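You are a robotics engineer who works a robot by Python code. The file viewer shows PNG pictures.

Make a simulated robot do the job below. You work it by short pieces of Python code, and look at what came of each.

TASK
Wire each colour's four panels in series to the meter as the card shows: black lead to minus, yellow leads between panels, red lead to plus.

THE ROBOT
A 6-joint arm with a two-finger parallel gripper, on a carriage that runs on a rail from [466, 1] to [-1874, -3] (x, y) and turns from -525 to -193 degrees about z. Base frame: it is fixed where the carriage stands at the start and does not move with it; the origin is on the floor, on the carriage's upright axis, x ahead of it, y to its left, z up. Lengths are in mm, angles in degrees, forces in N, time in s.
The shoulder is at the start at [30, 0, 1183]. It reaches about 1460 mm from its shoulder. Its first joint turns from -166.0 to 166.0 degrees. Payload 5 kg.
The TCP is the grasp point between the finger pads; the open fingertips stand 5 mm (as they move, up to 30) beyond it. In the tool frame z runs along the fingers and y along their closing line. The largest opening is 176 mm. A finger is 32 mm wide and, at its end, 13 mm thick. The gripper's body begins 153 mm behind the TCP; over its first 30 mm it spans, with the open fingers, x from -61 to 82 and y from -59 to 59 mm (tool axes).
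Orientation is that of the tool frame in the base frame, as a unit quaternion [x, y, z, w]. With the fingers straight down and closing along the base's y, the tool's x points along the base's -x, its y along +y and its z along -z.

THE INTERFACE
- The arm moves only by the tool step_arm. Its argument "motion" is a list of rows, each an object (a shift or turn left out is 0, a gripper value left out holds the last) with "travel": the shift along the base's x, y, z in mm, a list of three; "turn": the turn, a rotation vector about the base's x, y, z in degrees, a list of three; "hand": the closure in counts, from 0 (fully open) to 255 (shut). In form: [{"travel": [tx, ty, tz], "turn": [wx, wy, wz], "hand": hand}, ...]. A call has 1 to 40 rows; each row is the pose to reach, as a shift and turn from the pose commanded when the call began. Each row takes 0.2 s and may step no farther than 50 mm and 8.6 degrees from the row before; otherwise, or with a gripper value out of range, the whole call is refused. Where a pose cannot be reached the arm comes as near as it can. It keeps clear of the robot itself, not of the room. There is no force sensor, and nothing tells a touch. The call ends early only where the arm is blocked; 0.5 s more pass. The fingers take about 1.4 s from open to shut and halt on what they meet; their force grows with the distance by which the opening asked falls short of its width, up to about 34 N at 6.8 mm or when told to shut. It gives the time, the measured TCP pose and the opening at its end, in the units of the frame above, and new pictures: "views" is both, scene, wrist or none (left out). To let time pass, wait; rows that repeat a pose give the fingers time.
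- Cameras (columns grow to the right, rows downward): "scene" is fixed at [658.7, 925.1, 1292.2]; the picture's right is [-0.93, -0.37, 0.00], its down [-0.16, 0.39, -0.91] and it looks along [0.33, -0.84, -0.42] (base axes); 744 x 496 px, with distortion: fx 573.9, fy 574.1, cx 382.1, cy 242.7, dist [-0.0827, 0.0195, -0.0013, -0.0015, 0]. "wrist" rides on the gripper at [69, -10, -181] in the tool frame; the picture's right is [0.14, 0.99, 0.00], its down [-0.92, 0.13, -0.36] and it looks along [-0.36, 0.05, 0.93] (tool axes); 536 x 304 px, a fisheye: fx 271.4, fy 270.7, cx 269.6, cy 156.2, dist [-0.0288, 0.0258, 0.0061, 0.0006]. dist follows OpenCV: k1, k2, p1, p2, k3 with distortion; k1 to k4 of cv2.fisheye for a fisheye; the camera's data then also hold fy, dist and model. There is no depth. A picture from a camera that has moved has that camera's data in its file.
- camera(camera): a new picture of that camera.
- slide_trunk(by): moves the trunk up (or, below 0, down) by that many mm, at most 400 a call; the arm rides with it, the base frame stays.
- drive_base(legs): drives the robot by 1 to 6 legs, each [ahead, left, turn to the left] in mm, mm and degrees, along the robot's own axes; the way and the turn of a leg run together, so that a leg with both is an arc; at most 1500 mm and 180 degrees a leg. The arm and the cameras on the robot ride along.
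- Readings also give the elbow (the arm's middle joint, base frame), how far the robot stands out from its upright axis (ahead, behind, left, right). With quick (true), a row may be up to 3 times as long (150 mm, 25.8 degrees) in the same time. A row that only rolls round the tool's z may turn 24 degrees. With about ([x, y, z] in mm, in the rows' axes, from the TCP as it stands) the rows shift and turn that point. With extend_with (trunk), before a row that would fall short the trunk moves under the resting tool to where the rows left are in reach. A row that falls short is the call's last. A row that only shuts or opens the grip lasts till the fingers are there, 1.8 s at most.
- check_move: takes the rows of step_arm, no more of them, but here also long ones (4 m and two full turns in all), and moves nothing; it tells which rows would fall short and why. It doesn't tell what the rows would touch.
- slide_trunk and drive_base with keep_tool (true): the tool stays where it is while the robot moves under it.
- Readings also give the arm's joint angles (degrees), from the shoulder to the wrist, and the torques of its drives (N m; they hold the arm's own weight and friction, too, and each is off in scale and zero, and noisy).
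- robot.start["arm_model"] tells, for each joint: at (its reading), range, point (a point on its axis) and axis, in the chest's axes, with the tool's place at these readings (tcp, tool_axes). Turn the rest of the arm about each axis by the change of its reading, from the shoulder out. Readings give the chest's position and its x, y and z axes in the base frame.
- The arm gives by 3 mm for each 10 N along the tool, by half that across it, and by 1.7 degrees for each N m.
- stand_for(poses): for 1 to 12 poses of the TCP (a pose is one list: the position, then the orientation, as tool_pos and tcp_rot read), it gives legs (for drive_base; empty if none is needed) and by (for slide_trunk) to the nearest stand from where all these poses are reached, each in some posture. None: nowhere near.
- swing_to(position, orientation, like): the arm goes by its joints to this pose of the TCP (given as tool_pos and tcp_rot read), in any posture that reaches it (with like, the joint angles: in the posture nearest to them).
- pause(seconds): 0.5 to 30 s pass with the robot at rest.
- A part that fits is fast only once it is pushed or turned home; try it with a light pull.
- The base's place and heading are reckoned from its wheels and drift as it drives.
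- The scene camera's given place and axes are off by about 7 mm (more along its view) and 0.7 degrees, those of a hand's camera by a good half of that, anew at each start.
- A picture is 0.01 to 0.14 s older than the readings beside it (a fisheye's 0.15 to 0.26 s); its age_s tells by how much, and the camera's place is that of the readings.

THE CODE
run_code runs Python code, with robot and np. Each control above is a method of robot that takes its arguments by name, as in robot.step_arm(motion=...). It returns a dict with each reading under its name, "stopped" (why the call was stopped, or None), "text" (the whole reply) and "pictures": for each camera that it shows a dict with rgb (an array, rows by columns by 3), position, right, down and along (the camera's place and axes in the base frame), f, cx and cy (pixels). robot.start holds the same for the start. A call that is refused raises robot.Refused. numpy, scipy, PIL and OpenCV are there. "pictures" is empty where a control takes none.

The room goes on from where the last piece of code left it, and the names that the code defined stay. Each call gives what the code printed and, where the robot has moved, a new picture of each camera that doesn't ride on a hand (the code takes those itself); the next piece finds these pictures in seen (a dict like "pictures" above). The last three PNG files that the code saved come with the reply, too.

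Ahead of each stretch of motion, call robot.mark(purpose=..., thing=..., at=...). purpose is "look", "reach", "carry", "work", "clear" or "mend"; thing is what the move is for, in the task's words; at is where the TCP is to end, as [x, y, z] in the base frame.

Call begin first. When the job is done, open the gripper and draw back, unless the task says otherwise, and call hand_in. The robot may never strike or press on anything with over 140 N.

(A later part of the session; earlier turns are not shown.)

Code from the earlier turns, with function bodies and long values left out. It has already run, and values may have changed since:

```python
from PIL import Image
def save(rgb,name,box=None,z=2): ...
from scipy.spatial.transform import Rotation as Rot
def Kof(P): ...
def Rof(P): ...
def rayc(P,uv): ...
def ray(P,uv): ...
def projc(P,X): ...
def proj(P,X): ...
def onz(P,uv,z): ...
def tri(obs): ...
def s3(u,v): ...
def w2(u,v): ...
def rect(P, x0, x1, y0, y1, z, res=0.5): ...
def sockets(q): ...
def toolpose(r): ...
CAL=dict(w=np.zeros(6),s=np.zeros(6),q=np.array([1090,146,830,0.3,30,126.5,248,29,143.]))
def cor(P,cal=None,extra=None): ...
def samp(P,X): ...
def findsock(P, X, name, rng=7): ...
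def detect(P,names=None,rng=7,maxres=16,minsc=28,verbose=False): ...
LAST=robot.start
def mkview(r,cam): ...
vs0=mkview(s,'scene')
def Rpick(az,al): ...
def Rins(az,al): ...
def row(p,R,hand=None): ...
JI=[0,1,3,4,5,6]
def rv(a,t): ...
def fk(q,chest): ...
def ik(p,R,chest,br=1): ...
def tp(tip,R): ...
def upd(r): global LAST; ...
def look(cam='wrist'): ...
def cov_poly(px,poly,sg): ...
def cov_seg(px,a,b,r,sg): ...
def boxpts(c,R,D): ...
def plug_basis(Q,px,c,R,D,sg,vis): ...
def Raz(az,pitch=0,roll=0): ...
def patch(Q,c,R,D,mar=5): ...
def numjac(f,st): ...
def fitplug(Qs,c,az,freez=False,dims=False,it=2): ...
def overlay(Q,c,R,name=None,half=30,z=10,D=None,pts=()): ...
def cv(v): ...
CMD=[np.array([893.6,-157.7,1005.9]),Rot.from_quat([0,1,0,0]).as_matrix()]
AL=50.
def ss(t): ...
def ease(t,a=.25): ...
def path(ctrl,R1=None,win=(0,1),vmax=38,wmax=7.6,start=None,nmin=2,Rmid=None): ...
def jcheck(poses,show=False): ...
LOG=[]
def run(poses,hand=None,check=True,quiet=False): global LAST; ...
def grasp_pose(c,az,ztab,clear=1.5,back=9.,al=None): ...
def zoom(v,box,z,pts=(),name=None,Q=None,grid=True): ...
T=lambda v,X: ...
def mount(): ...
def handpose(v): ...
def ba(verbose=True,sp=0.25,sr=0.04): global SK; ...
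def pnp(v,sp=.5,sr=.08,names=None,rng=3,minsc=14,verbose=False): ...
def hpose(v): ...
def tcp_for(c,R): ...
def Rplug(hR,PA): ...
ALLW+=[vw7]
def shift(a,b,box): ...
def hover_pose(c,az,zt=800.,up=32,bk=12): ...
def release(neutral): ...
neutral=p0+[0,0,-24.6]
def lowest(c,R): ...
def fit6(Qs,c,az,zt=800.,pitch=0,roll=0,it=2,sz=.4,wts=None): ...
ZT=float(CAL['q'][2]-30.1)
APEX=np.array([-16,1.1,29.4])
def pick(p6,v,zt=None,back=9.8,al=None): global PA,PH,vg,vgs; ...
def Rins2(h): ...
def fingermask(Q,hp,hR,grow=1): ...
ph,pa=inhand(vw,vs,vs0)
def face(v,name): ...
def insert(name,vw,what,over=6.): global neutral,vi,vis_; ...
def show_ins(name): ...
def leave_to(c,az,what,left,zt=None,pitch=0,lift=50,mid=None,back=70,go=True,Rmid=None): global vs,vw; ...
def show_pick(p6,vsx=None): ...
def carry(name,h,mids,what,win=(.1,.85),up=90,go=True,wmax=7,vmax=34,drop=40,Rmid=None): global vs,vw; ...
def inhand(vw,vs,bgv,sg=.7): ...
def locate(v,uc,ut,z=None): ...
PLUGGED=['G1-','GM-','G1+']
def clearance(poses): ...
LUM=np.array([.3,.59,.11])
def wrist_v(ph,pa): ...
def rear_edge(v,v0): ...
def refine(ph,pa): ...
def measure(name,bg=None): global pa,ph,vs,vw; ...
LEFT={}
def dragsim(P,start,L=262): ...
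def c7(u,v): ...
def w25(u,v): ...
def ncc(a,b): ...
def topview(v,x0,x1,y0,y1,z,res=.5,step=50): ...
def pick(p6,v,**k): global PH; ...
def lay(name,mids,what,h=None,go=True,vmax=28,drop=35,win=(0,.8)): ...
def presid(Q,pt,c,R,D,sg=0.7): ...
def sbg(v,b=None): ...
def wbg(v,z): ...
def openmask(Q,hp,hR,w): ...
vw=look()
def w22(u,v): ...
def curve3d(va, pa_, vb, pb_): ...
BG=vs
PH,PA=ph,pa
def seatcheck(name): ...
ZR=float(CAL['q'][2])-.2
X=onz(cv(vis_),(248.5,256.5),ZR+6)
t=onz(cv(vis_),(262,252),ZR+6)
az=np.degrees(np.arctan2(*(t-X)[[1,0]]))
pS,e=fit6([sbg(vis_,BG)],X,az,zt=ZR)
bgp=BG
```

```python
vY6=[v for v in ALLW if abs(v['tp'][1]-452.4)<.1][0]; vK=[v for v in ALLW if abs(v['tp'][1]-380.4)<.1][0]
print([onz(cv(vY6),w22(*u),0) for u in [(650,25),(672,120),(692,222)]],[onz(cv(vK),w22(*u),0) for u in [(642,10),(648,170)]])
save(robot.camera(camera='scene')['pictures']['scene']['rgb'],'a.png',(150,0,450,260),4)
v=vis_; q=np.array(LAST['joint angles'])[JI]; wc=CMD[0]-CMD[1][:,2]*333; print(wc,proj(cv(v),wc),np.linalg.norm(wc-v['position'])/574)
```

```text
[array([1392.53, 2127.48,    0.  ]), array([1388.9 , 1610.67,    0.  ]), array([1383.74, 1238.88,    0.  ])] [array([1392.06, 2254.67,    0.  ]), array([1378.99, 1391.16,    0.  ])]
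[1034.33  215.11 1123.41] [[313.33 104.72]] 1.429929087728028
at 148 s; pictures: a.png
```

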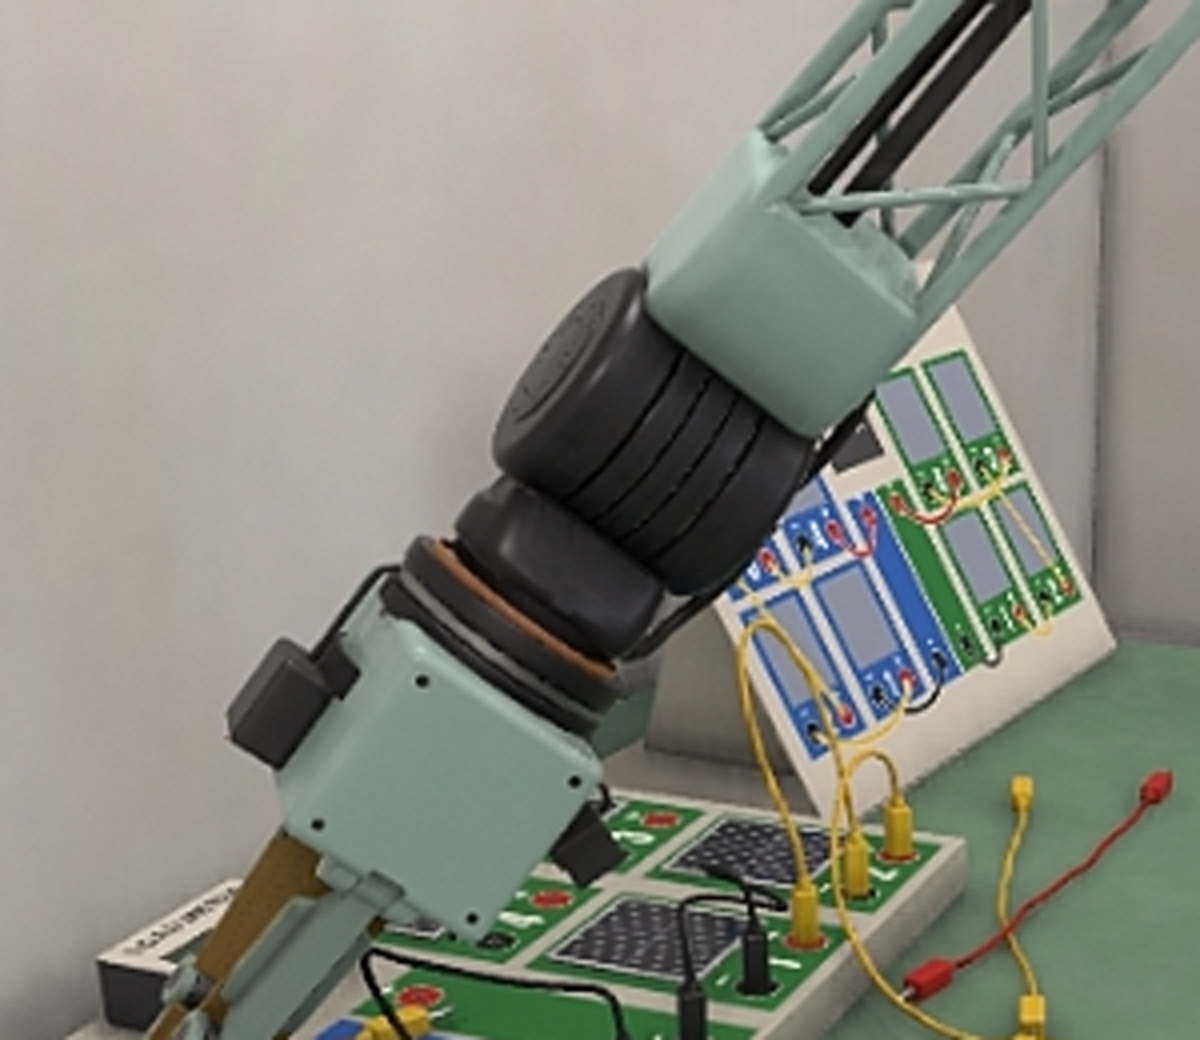

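```python
Ri=CMD[1].copy(); R=Rpick(-104,AL); d=Raz(-104)[:,0]; g=np.array([pS[0],pS[1],ZR+1.2])-d*9.8-R@APEX; pre=g+[0,0,30]-d*10
up=neutral-Ri[:,2]*115+[-25,0,30]
P1=path([neutral-Ri[:,2]*70,up],start=(neutral,Ri)); print(jcheck(P1,True),up); clearance(P1)
robot.mark(purpose='clear',thing='yellow lead plug in blue panel 3 plus',at=up.tolist()); release(neutral); run(P1)
ch=np.array(LAST['chest position'])
robot.mark(purpose='reach',thing='yellow lead, second plug',at=g.tolist())
r=robot.drive_base(legs=[[150,0,0]]); upd(r); dch=np.array(r['chest position'])-ch; print(dch,r['robot x, y, heading']); CMD[0]=CMD[0]+[dch[0],0,0]
vw=look(); pnp(vw,sp=2,sr=.2,verbose=True); print('hand-cmd',hpose(vw)[0]-CMD[0],'raw',handpose(vw)[0]-CMD[0],np.array(r['tool_pos'])-CMD[0])
P=path([CMD[0]+[0,-10,15],pre+[0,10,100],pre],R,win=(0,.9),wmax=7); print(jcheck(P,True)); clearance(P)
print('wrist x',max((p-R_[:,2]*333)[0] for p,R_ in P))
for q,Rq in P: print((q+Rq@APEX).round(),end=';')
```

```text
rows 6 min [-13.8   40.16  83.9   69.08  17.4  -92.01] max [-12.01  53.2   96.35  71.52  18.84 -90.16] step [0.52 3.26 3.22 1.04 0.36 0.91]
True [1116.98  305.44  984.41]
{'B3+': 3}
t 150.8 pos [1117.2, 308.5, 984.0] err [ 0.22  3.06 -0.41] [-0.06 -0.09 -0.08] w 30.8 stop None
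t 152.4 pos [1265.7, 308.0, 983.4] w 30.8 q [-12.1, 40.3, 96.0, 67.7, 19.0, -88.7] stop None
[148.4   1.8  -1. ] [279.9, -1.1, 0.2]
pnp 2 [-1.55  1.81 -0.79 -0.15  0.01 -0.09] rms 0.03
hand-cmd [0.82 0.91 0.19] raw [-0.43  1.5  -2.33] [ 0.32  2.56 -1.01]
rows 17 min [-24.97  39.94  46.32 -37.15  19.   -88.7 ] max [-11.95  68.45  96.    67.7  100.31 -34.79] step [ 1.06  2.85  4.33 19.14  7.43 17.  ]
True
{'meter': 19, 'wall': 64}
wrist x 1275.0722151762236
[1287.  323.  974.];[1284.  318.  974.];[1280.  311.  971.];[1275.  305.  969.];[1270.  297.  966.];[1264.  288.  962.];[1258.  278.  958.];[1252.  269.  954.];[1246.  258.  949.];[1239.  248.  944.];[1233.  237.  938.];[1227.  227.  932.];[1222.  217.  925.];[1216.  207.  916.];[1210.  193.  896.];[1207.  186.  870.];[1207.  185.  861.];
at 152 s; pictures: scene
```

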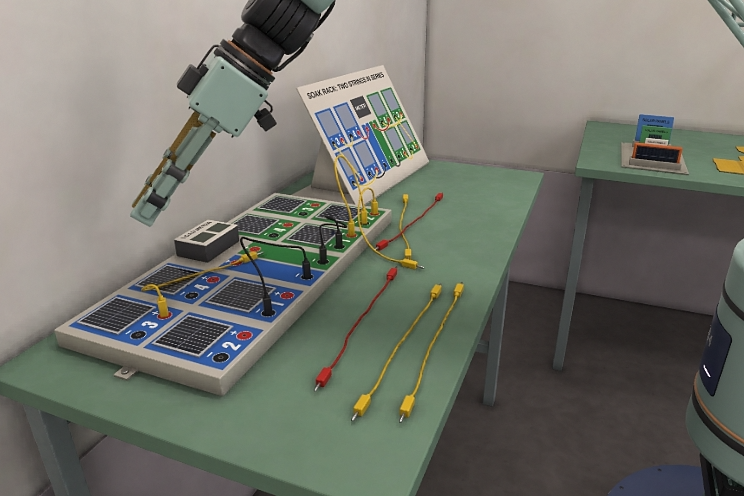

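```python
vsp=look('scene')
run(P); vw=look(); vs=look('scene'); ALLW.append(vw); pnp(vw,sp=1.5,sr=.15,verbose=True)
hp,hR=hpose(vw); print(hp-CMD[0]); Q=wbg(vw,ZR); Q['mask']=openmask(Q,hp,hR,LAST['grip_width'])
Qs_=sbg(vsp,bgp); Qs_['mask']=((bgp['rgb']@LUM>45)&(vsp['rgb']@LUM>45)).astype(np.uint8)
p6,e=fit6([Q,Qs_],pS[:3]-[0,0,1],pS[3],zt=ZR); print(p6,e); show_pick(p6,vsp)
```

```text
t 156.2 pos [1211.7, 198.6, 890.2] err [ 0.79  1.86 -1.63] [-0.41  0.14 -0.02] w 30.8 stop None
pnp 4 [-0.92 -0.2  -1.69  0.02 -0.01  0.07] rms 0.04
[2.64 1.99 0.03]
[1202.81  164.57  835.94 -116.21   -0.53    2.48] 10.985396881234973
at 156 s; pictures: scene, a.png, b.png
```

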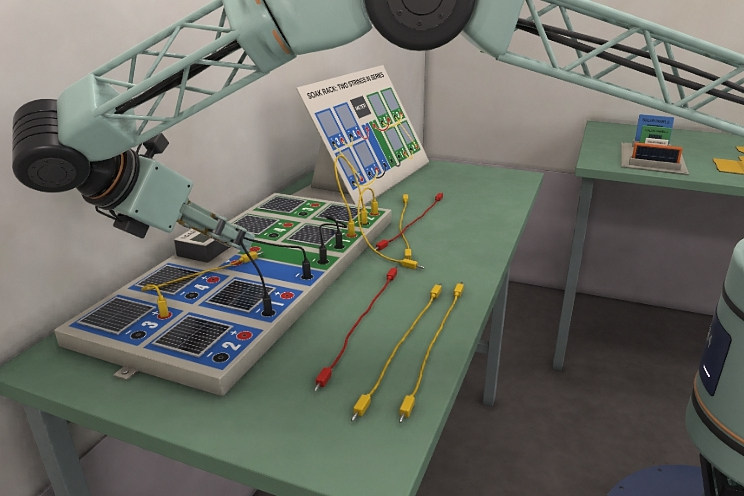

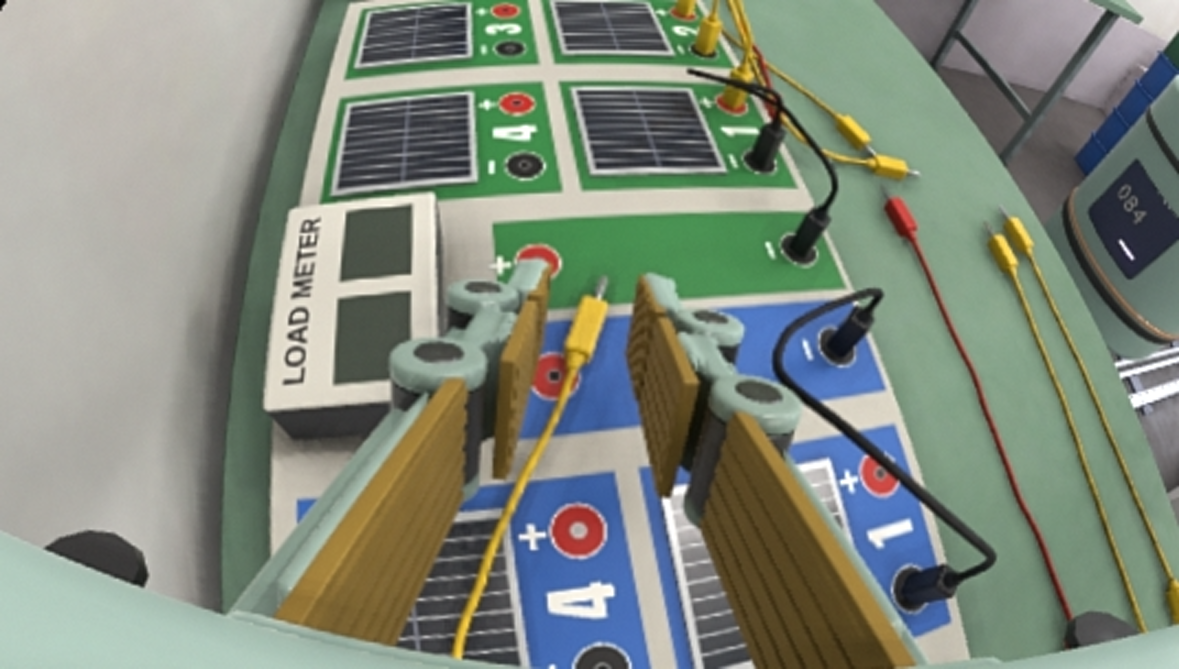

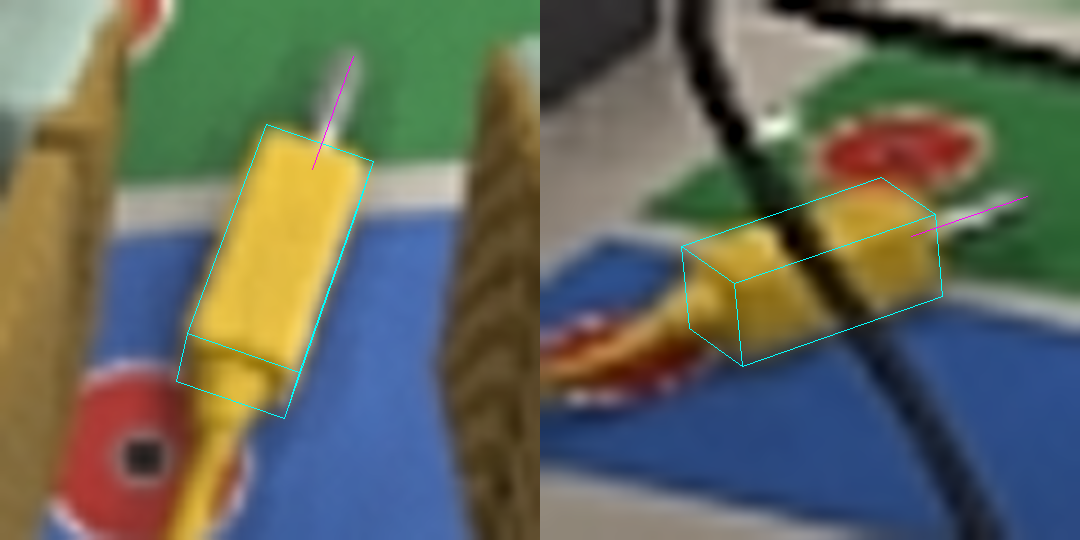

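```python
p6[3]=-107.5; p6[4]=0; p6[2]=835.7
pick(p6,vw,zt=ZR); BG=vs0
mids=[[1215,210,925],[1225,290,935]]
P=carry('B4-',46,mids,'',go=False,up=50); print(); clearance(P)
carry('B4-',46,mids,'yellow lead plug to blue panel 4 minus',up=50,wmax=6.5)
```

```text
t 158.6 pos [1209.8, 185.0, 861.7] err [ 1.43  1.33 -0.33] [-0.29  0.12 -0.04] w 11.9 stop None
PH [-6.3   1.2  33.54] alpha 50.3 n 6 off [2.64 1.99 0.03] [ 2.28  1.27 -0.06]
rows 17 min [ -23.7    39.94   46.6   -35.9    20.88 -127.58] max [ -9.7   71.   106.28  97.86  98.9  -36.07] step [ 1.2   4.08  4.56 28.99  7.58 27.14]
[1201.  163.  844.];[1199.  167.  868.];[1199.  175.  880.];[1200.  183.  886.];[1201.  192.  890.];[1202.  202.  894.];[1204.  212.  898.];[1206.  223.  901.];[1208.  235.  903.];[1210.  246.  905.];[1212.  257.  906.];[1214.  267.  907.];[1216.  277.  907.];[1218.  286.  906.];[1220.  297.  899.];[1219.  305.  876.];[1219.  305.  868.];
{'meter': 9, 'B3+': 47, 'wall': 53}
rows 18 min [ -23.7    39.95   46.6   -35.9    20.79 -127.58] max [ -9.7   71.   106.28  97.86  98.9  -36.11] step [ 1.11  3.81  4.24 27.    7.06 25.28]
t 163.0 pos [1202.4, 287.1, 889.0] err [ 1.3   2.11 -0.95] [ 0.12  0.13 -0.  ] w 11.9 stop None
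pnp 4 [-0.38  0.21 -0.29 -0.02 -0.09  0.  ] rms 0.15
in-hand shift (h, axis, pitch) [-0.67 -0.17 -0.56] rms 4.8 npx 218
rear edge 155.0 19 axis shift 0.95
tip-sock [ 1.19 -0.24  6.81] [-0.01 -0.   -1.  ] hand-cmd [ 1.77  0.3  -0.92] ph [-5.4   1.1  34.47]
at 163 s; pictures: scene, c.png, a.png
```

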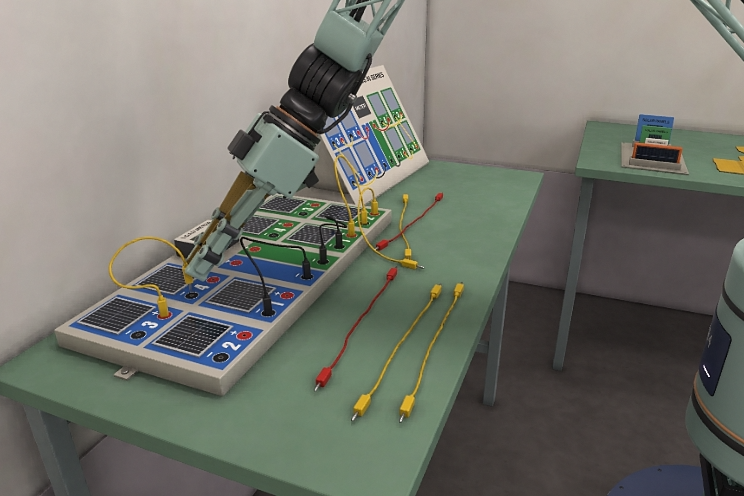

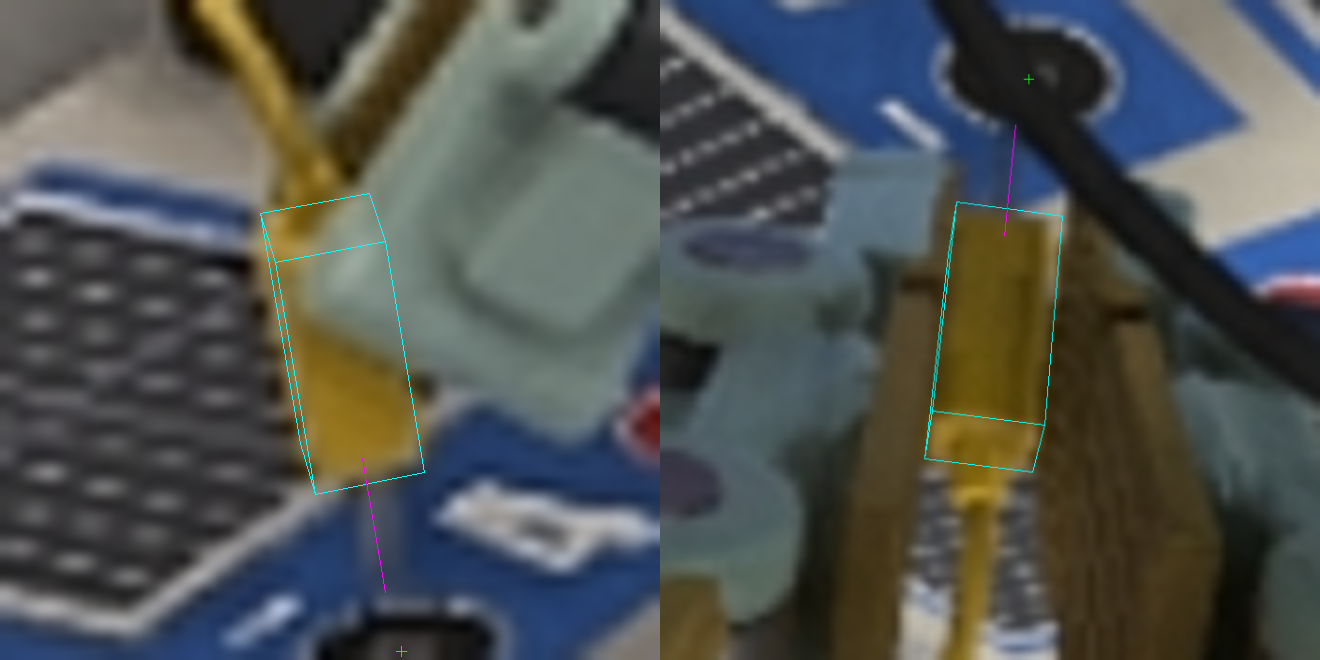

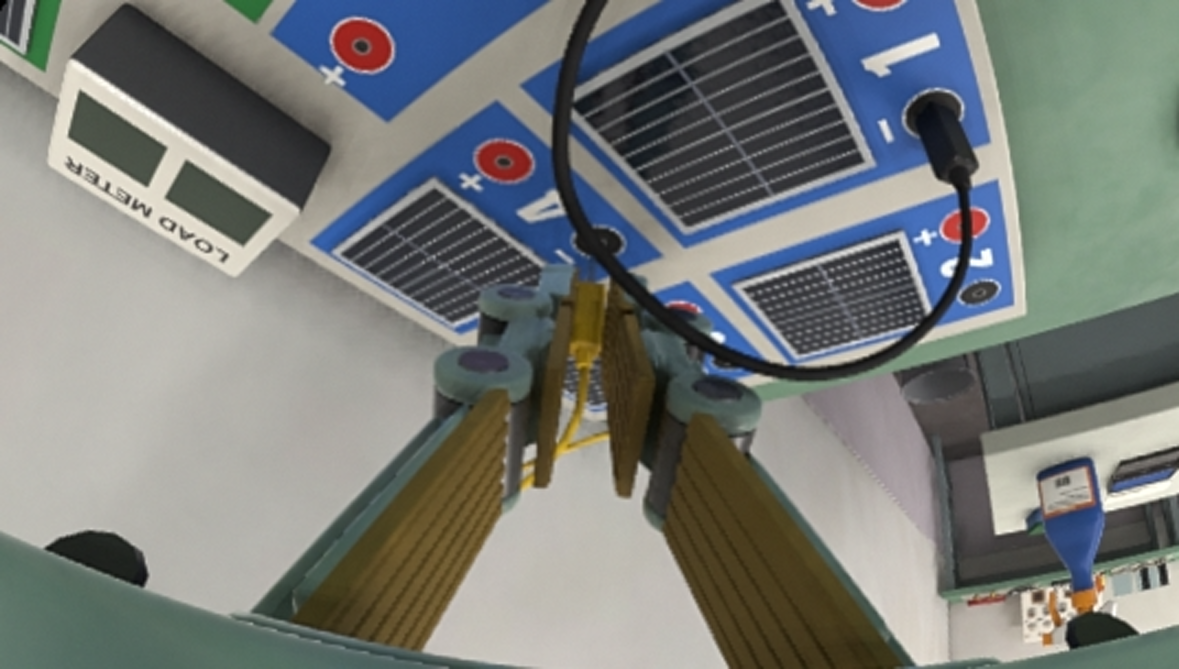

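```python
PH,PA=ph-pa*.3,pa; PH[1]=1.0
insert('B4-',vw,'yellow lead plug into blue panel 4 minus'); PLUGGED.append('B4-'); show_ins('B4-'); seatcheck('B4-')
zoom(vis_,(80,200,290,380),5,name='a.png');
```

```text
corr [-1.29  0.3 ] entered: give [0.05 2.11 1.3 ]
pressed: give [-1.18  0.95  6.4 ] dT2 13.1
pulled: give [ 0.03  2.3  -1.1 ] rise 0.5 px [-0.08 -0.15] face [-0.75  0.1   0.63] dT2 -1.6 t 165.8
gap under the plug 0.1 mm
at 166 s; pictures: scene, b.png, a.png
```

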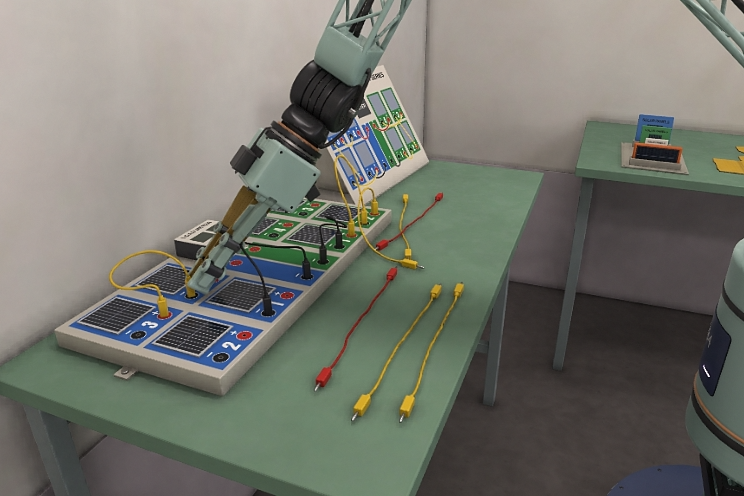

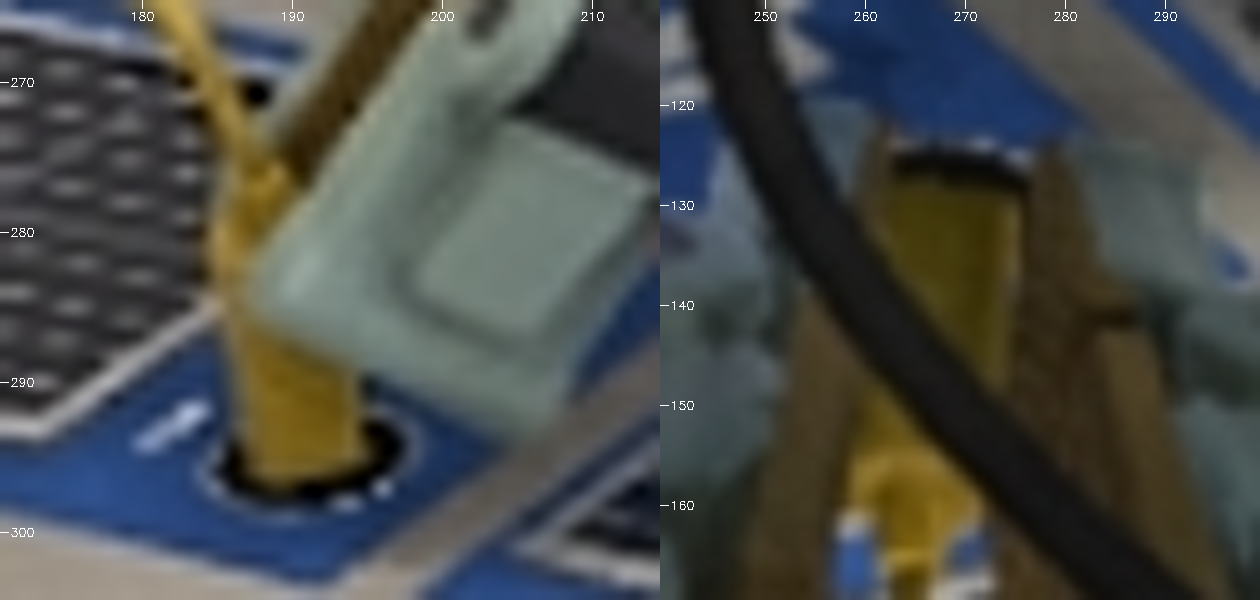

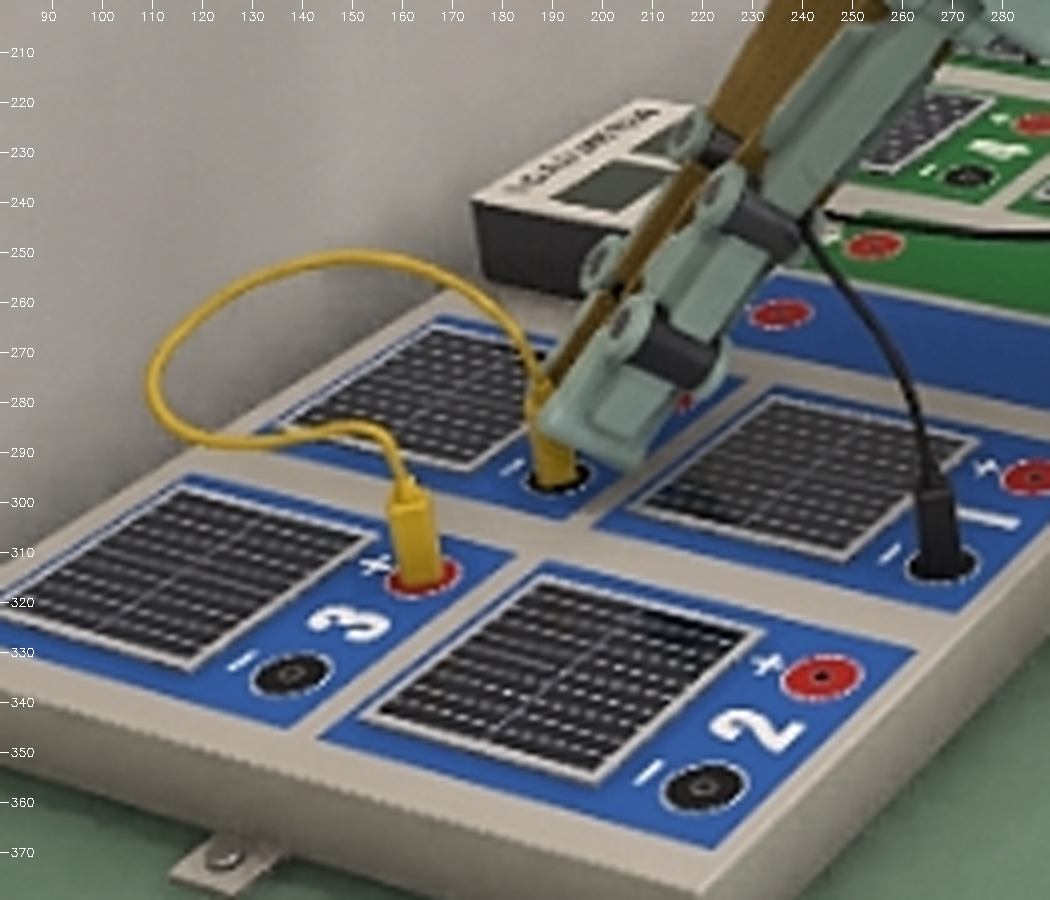

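```python
def hoverfit(c,az,vsx,zt=None,pitch=0,bg=None,wb=False):
    zt=ZT if zt is None else zt; hp,hR=hpose(vw); Q=wbg(vw,zt) if wb else cv(vw); Q['mask']=openmask(Q,hp,hR,LAST['grip_width'])
    p6,e=fit6([Q,sbg(vsx,bg) if bg is not None else cv(vsx)],c,az,zt=zt,pitch=pitch); print(p6,round(e,1),'hand-cmd',hp-CMD[0]); show_pick(p6,vsx); return p6
_pnp=pnp
def pnp(v,sp=1.,sr=.1,**k): return _pnp(v,sp=max(sp,1.),sr=sr,**k)
p=LEFT['Y4a']; OPEN=218; vsp=vis_
P=leave_to(p[:3],p[3],'','',go=False,lift=90,back=110,mid=[960,200,1030]); print(); clearance(P[2:])
leave_to(p[:3],p[3],'yellow lead plug','yellow lead plug in blue panel 4 minus',lift=90,back=110,mid=[960,200,1030])
p6=hoverfit(p[:3],p[3],vsp)
```

```text
rows 20 min [ -35.29   28.82  105.8   -44.97   20.35 -132.23] max [ -8.21  45.53 115.31 101.97  65.78 -17.62] step [ 2.28  3.49  2.23 25.1   4.87 22.31]
[1216.62  304.29  862.  ];[1205.08  292.82  885.37];[1188.75  279.35  916.88];[1167.56  267.09  945.01];[1146.14  257.76  960.48];[1128.41  250.81  967.67];[1109.32  243.62  972.37];[1088.78  236.03  974.75];[1067.08  227.99  974.79];[1044.58  219.48  972.55];[1021.7   210.53  968.09];[998.91 201.18 961.55];[976.69 191.51 953.06];[955.55 181.61 942.8 ];[935.97 171.62 930.96];[918.36 161.64 917.71];[899.44 150.02 898.4 ];[881.78 137.65 867.07];[875.88 131.05 840.09];[875.47 129.27 830.77];
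{'B4-': 65}
rows 20 min [ -35.29   28.82  105.8   -44.97   20.35 -132.23] max [ -8.21  45.53 115.31 101.97  65.78 -17.62] step [ 2.28  3.49  2.23 25.1   4.87 22.31]
t 171.2 pos [876.9, 142.7, 860.3] err [ 0.31  1.19 -1.63] [-0.3  -0.07  0.13] w 26.1 stop None
pnp 3 [-0.22 -0.75 -2.02  0.11 -0.09  0.04] rms 0.05
[875.77 108.9  805.31 -89.72   0.05  -1.21] 7.8 hand-cmd [2.55 1.39 1.06]
at 171 s; pictures: scene, a.png, b.png
```

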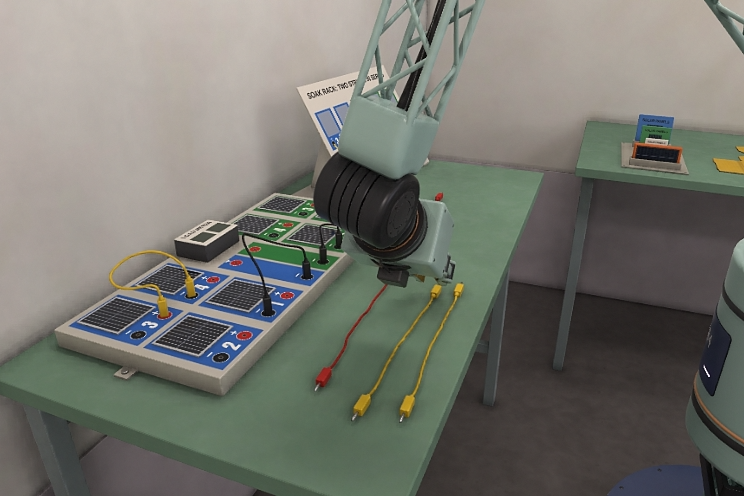

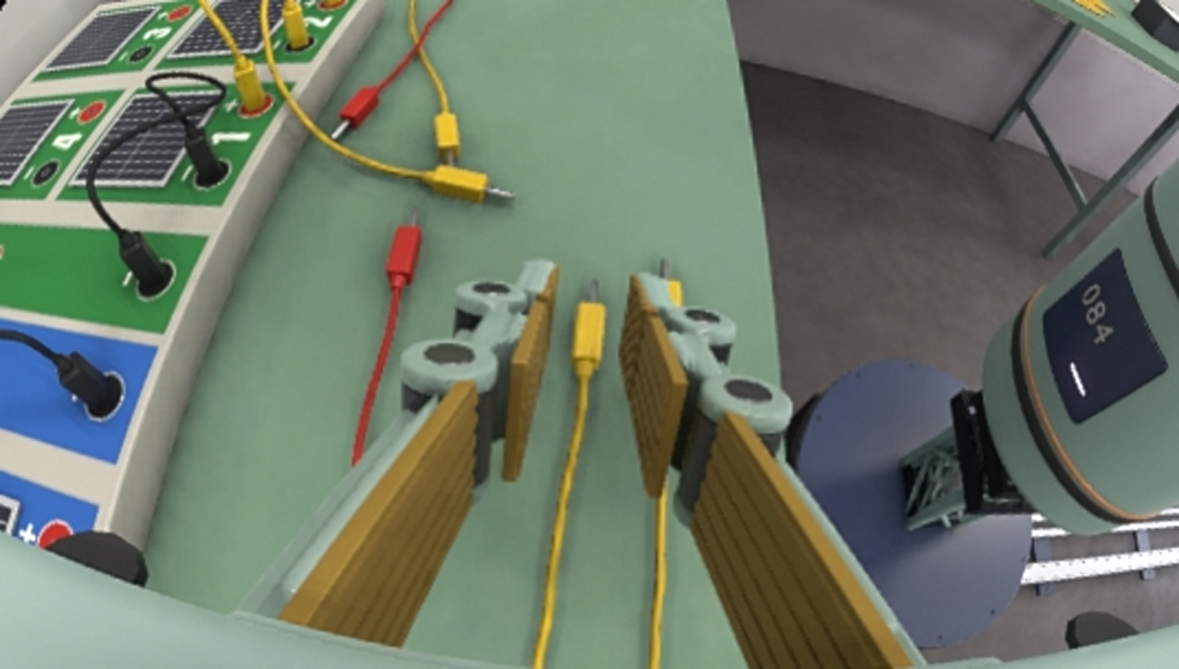

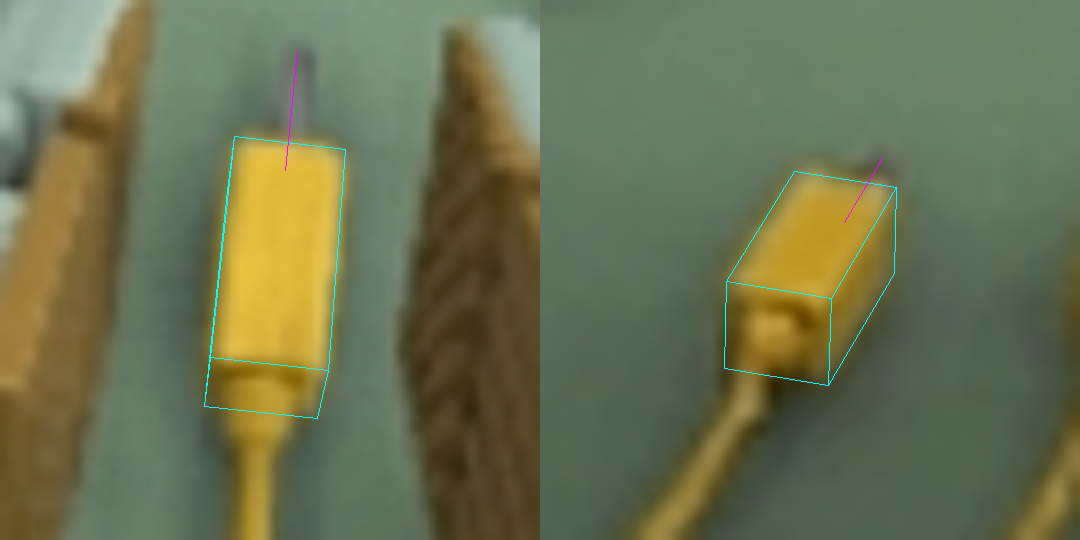

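```python
post=[v for v in ALLW[-8:] if v['tp'][0]>0 and len(v['obs'])>=3][-5:]
print(np.array([hpose(v)[0]-v['tp'] for v in post])); print(np.array([cv(v)['position']-cor(v)['position'] for v in post]))
DRIFT=np.array([1.2,0,0])
_look=look
def look(cam='wrist'):
    v=_look(cam)
    if cam=='wrist': v['position']=v['position']+DRIFT
    return v
class _R:
    def __init__(s,r): s.r=r
def run(poses,hand=None,check=True,quiet=False):
    global LAST
    if check: assert jcheck(poses),'joint check'
    hands=hand if isinstance(hand,(list,np.ndarray)) else [hand]*len(poses)
    for k in range(0,len(poses),40):
        P=poses[k:k+40]; rows=[row(p,R,h) for (p,R),h in zip(P,hands[k:k+40])]
        r=dict(robot.step_arm(motion=rows)); r['tool_pos']=(np.array(r['tool_pos'])+DRIFT).round(1).tolist(); CMD[0],CMD[1]=P[-1][0].copy(),P[-1][1].copy(); LAST=r
        p,R=toolpose(r); e=p-CMD[0]; er=np.degrees(Rot.from_matrix(R@CMD[1].T).as_rotvec()); LOG.append((CMD[0].copy(),CMD[1].copy(),r))
        if not quiet: print('t',r['time_s'],'pos',r['tool_pos'],'err',e,er,'w',r['grip_width'],'stop',r['stopped'])
        if r['stopped']: print(r['text']); raise RuntimeError('stopped')
    return r
CMD[0]=CMD[0]+[1.8,.8,0]
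def pick(p6,v,zt=None,back=9.8,al=None):
    global PH,PA,vg,vgs
    zt=ZT if zt is None else zt; al=al or AL
    c=p6[:3]; Rp=Raz(p6[3],p6[4]); R=Rpick(p6[3],al-p6[4])
    ap=c-Rp[:,0]*back-Rp[:,2]*4.8; ap[2]=max(ap[2],zt+1.2)
    off=(hpose(v)[0]-CMD[0])*.8; off[2]=off[2]*.5-.25; g=ap-R@APEX-off
    run(path([g+[0,0,14],g],R,vmax=16),quiet=True)
    r=run([(g,R)],255); vg=look(); vgs=look('scene'); pnp(vg); ALLW.append(vg)
    hp,hR=hpose(vg)
    if len(vg['obs'])<5: hp=(hp+g+off)/2; hR=R
    PH=(c-hp)@hR; PA=Rp[:,0]@hR; PA[1]=0; PA/=np.linalg.norm(PA); PH=PH+np.array([-PA[2],0,PA[0]])*0.3+PA*0.5; PH[1]=1.05
    print('PH',PH,'alpha',np.degrees(np.arctan2(PA[2],PA[0])).round(1),'n',len(vg['obs']),'off',off,hpose(vg)[0]-g)
p6[4]=0; pick(p6,vw); BG=vsp
mids=[[880,170,1010],[990,340,1000]]
P=carry('B2+',50,mids,'',go=False,up=110); print(); clearance(P)
```

```text
[[ 1.85  0.14  1.66]
 [ 0.85 -0.06  0.27]
 [ 0.47 -1.81  0.03]
 [-0.22 -2.79 -0.13]
 [ 2.24  0.2   2.69]]
[[ 1.17  0.46  1.47]
 [ 0.34  0.04 -1.34]
 [ 0.19 -0.34  0.36]
 [-0.08 -0.51  1.46]
 [ 0.41  0.36  2.1 ]]
t 173.2 pos [876.0, 132.1, 831.1] err [-0.16  1.62 -0.65] [-0.3   0.06  0.05] w 12.0 stop None
PH [-6.2   1.05 34.96] alpha 50.0 n 2 off [0.6  0.47 0.18] [0.19 0.98 0.78]
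rows 20 min [ -34.61   24.17  115.47  -47.1    14.7  -152.53] max [-16.24  48.   124.3  123.18  63.8  -15.2 ] step [ 1.49  4.07  1.63 33.19  5.58 30.75]
[875. 108. 813.];[875. 109. 838.];[876. 113. 871.];[879. 125. 900.];[884. 139. 916.];[890. 153. 928.];[898. 169. 937.];[908. 186. 944.];[919. 204. 950.];[932. 224. 953.];[946. 243. 954.];[961. 263. 953.];[977. 282. 951.];[993. 300. 947.];[1009.  316.  941.];[1025.  332.  934.];[1046.  349.  920.];[1067.  363.  898.];[1078.  368.  876.];[1079.  369.  868.];
{'B1-': 15, 'bodyz': 69}
at 173 s; pictures: scene
```

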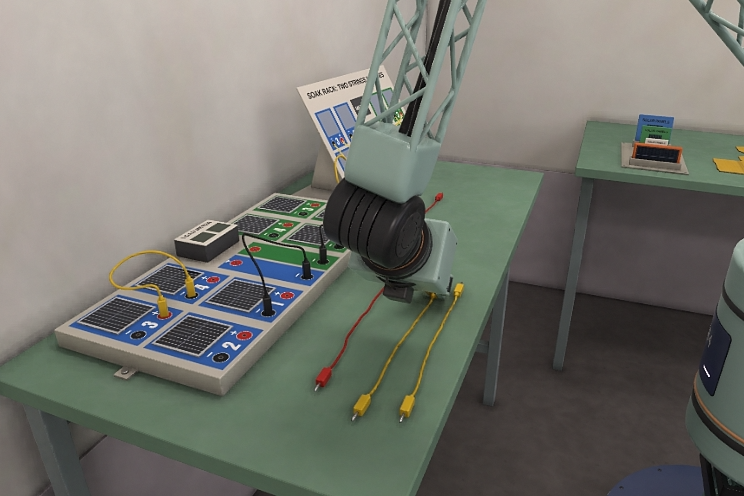

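```python
DRIFT=np.array([0.5,0,0])
R_=Rins2(44); print(ik(SK['B2+']+[0,0,8]-R_@PH,R_,np.array(LAST['chest position'])))
P=carry('B2+',44,mids,'',go=False,up=110,wmax=5.5,win=(.05,.8)); print(); clearance(P)
carry('B2+',44,mids,'yellow lead plug to blue panel 2 plus',up=110,wmax=5.5,win=(.05,.8))
```

```text
[ -18.67   39.8   123.46  140.68   25.73 -163.52]
rows 24 min [ -34.5    22.41  116.1   -47.1    10.97 -158.85] max [-17.63  48.   127.66 136.44  61.84 -15.2 ] step [ 1.13  3.86  2.36 32.2   4.79 29.8 ]
[875. 108. 813.];[875. 109. 838.];[875. 115. 870.];[877. 123. 889.];[880. 131. 901.];[883. 141. 912.];[888. 151. 921.];[893. 163. 930.];[900. 175. 937.];[907. 189. 943.];[916. 203. 948.];[925. 217. 951.];[936. 232. 954.];[947. 247. 955.];[958. 262. 955.];[970. 276. 954.];[982. 290. 952.];[995. 303. 949.];[1008.  316.  945.];[1025.  332.  937.];[1047.  350.  921.];[1067.  363.  898.];[1078.  368.  876.];[1079.  369.  868.];
{'B1-': 14, 'bodyz': 69}
rows 24 min [ -34.5    22.41  116.1   -47.1    10.97 -158.85] max [-17.63  48.   127.66 136.44  61.84 -15.2 ] step [ 1.13  3.86  2.36 32.2   4.79 29.8 ]
Traceback (most recent call last):
  File "code64", line 5, in <module>
    carry('B2+',44,mids,'yellow lead plug to blue panel 2 plus',up=110,wmax=5.5,win=(.05,.8))
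    ~~~~~^^^^^^^^^^^^^^^^^^^^^^^^^^^^^^^^^^^^^^^^^^^^^^^^^^^^^^^^^^^^^^^^^^^^^^^^^^^^^^^^^^^^
  File "code29", line 10, in carry
    assert ok
           ^^
AssertionError
at 173 s; pictures: none, as the robot has not moved
```

```python
Rm=Rins(95,80)
P=carry('B2+',46,mids,'',go=False,up=110,wmax=6.5,win=(.05,.9),Rmid=Rm); print(); clearance(P)
carry('B2+',46,mids,'yellow lead plug to blue panel 2 plus',up=110,wmax=6.5,win=(.05,.9),Rmid=Rm)
```

```text
rows 21 min [ -34.5    23.92  116.1   -47.1    18.89 -156.69] max [-16.18  48.   123.86 131.94  61.84 -15.2 ] step [ 1.96  4.48  1.4  21.33  3.78 16.16]
[875. 108. 813.];[875. 109. 838.];[875. 115. 870.];[878. 126. 893.];[881. 137. 907.];[885. 150. 919.];[891. 164. 930.];[899. 181. 939.];[909. 199. 946.];[920. 218. 951.];[934. 238. 954.];[948. 258. 955.];[964. 278. 953.];[981. 296. 950.];[997. 312. 945.];[1013.  326.  938.];[1028.  338.  930.];[1046.  350.  919.];[1067.  363.  898.];[1078.  368.  876.];[1079.  369.  868.];
{'B1-': 14, 'bodyz': 69}
rows 21 min [ -34.5    23.92  116.1   -47.1    18.89 -156.69] max [-16.18  48.   123.86 131.94  61.84 -15.2 ] step [ 1.96  4.48  1.4  21.33  3.78 16.16]
t 178.6 pos [1059.9, 350.7, 889.3] err [-0.79  2.06 -1.17] [-0.25  0.43 -0.07] w 12.0 stop None
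pnp 3 [-0.44 -0.83 -0.52 -0.02 -0.01  0.01] rms 0.06
in-hand shift (h, axis, pitch) [-0.34 -0.49  0.2 ] rms 4.5 npx 280
rear edge 156.0 23 axis shift -0.05
tip-sock [-1.58 -0.11  8.27] [-0.01 -0.   -1.  ] hand-cmd [-0.94  0.29 -0.53] ph [-6.25  1.1  34.3 ]
at 179 s; pictures: scene, c.png, a.png
```

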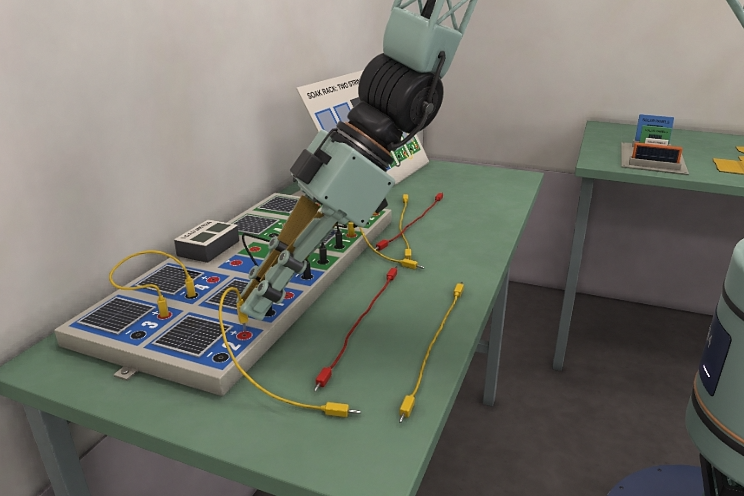

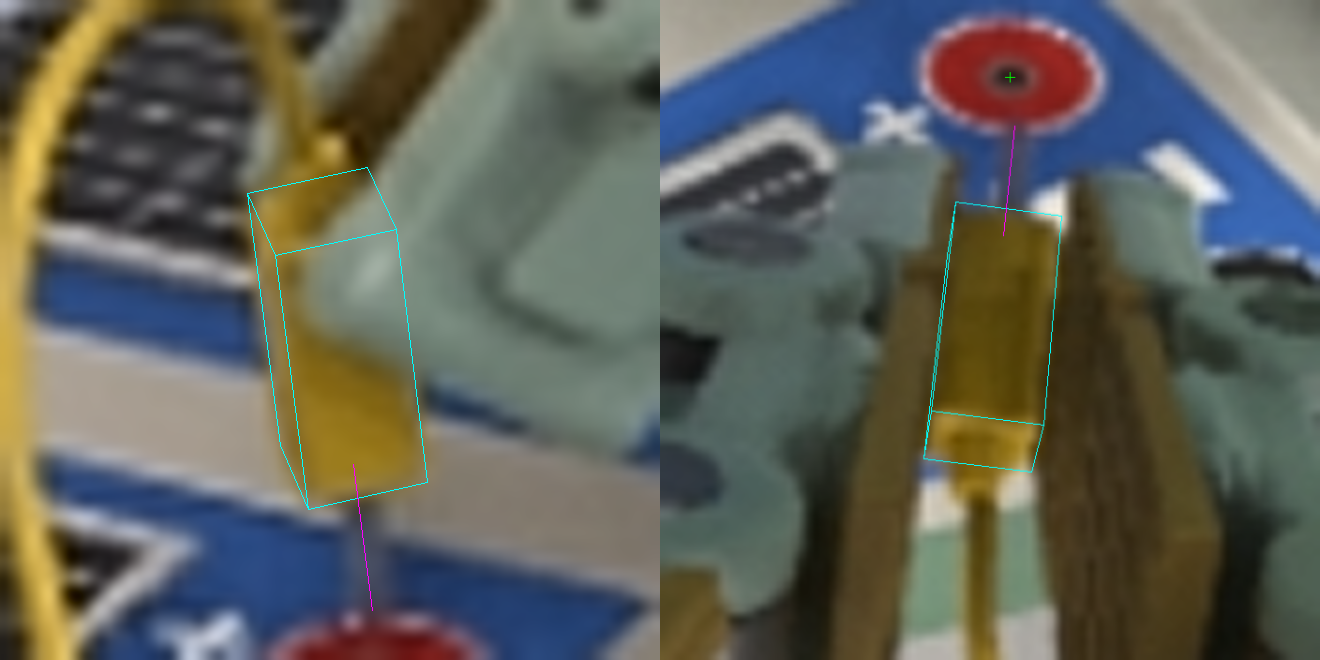

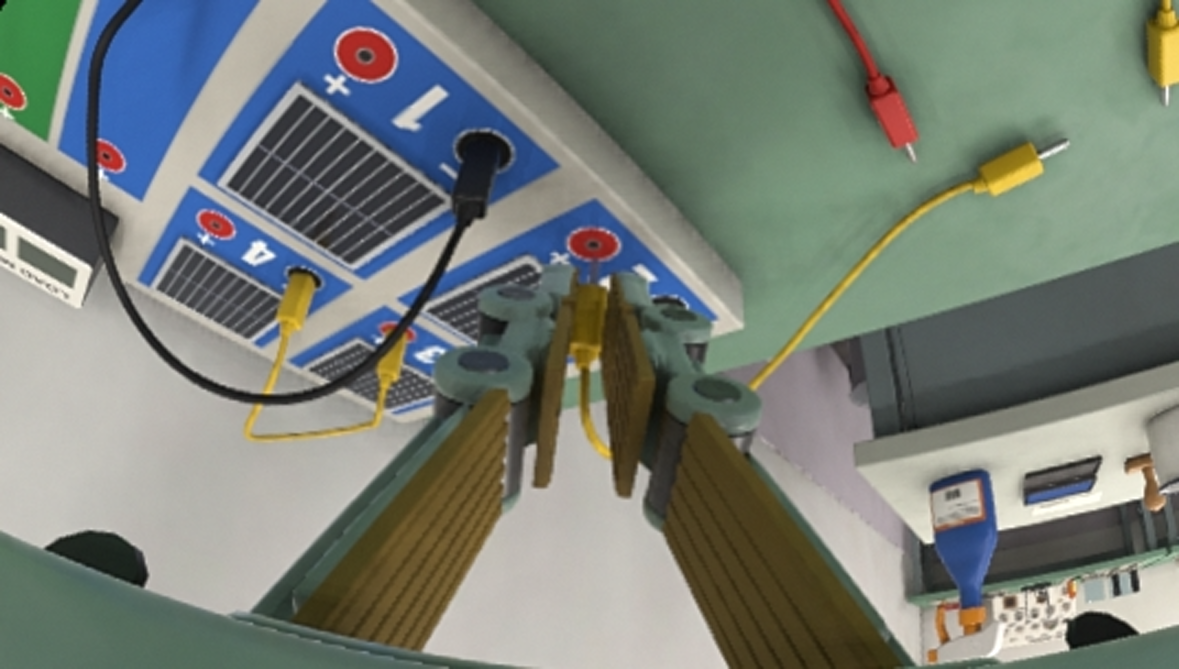

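```python
PH,PA=ph,pa
insert('B2+',vw,'yellow lead plug into blue panel 2 plus'); PLUGGED.append('B2+'); show_ins('B2+'); seatcheck('B2+')
X,e=tri([(cv(vs),(337,409.5)),(cv(vw),w22(1009,168))]); t,e2=tri([(cv(vs),(359.5,411)),(cv(vw),w22(1067,144))]); az=np.degrees(np.arctan2(*(t-X)[[1,0]])); print(X,t,az)
pS,e=fit6([cv(vis_),cv(vi)],X,az,zt=ZT); print(pS,e); vsp=vis_
Image.fromarray(np.hstack([overlay(cv(vi),pS[:3],Raz(*pS[3:]),half=30,z=9),overlay(cv(vis_),pS[:3],Raz(*pS[3:]),half=27,z=10)])).save('a.png')
```

```text
corr [1.56 0.1 ] entered: give [-0.29  0.88  0.56]
pressed: give [-1.12 -0.48  6.56] dT2 16.6
pulled: give [ 0.29  1.07 -1.24] rise 0.2 px [-0.41 -0.07] face [-0.41 -0.06 -0.34] dT2 -1.7 t 181.3
gap under the plug -0.4 mm
[905.32 435.68 806.04] [877.22 430.15 808.12] -168.86989470797533
[ 904.29  435.43  805.6  -167.63   -1.77    0.08] 12.215812663255049
at 181 s; pictures: scene, b.png, a.png
```

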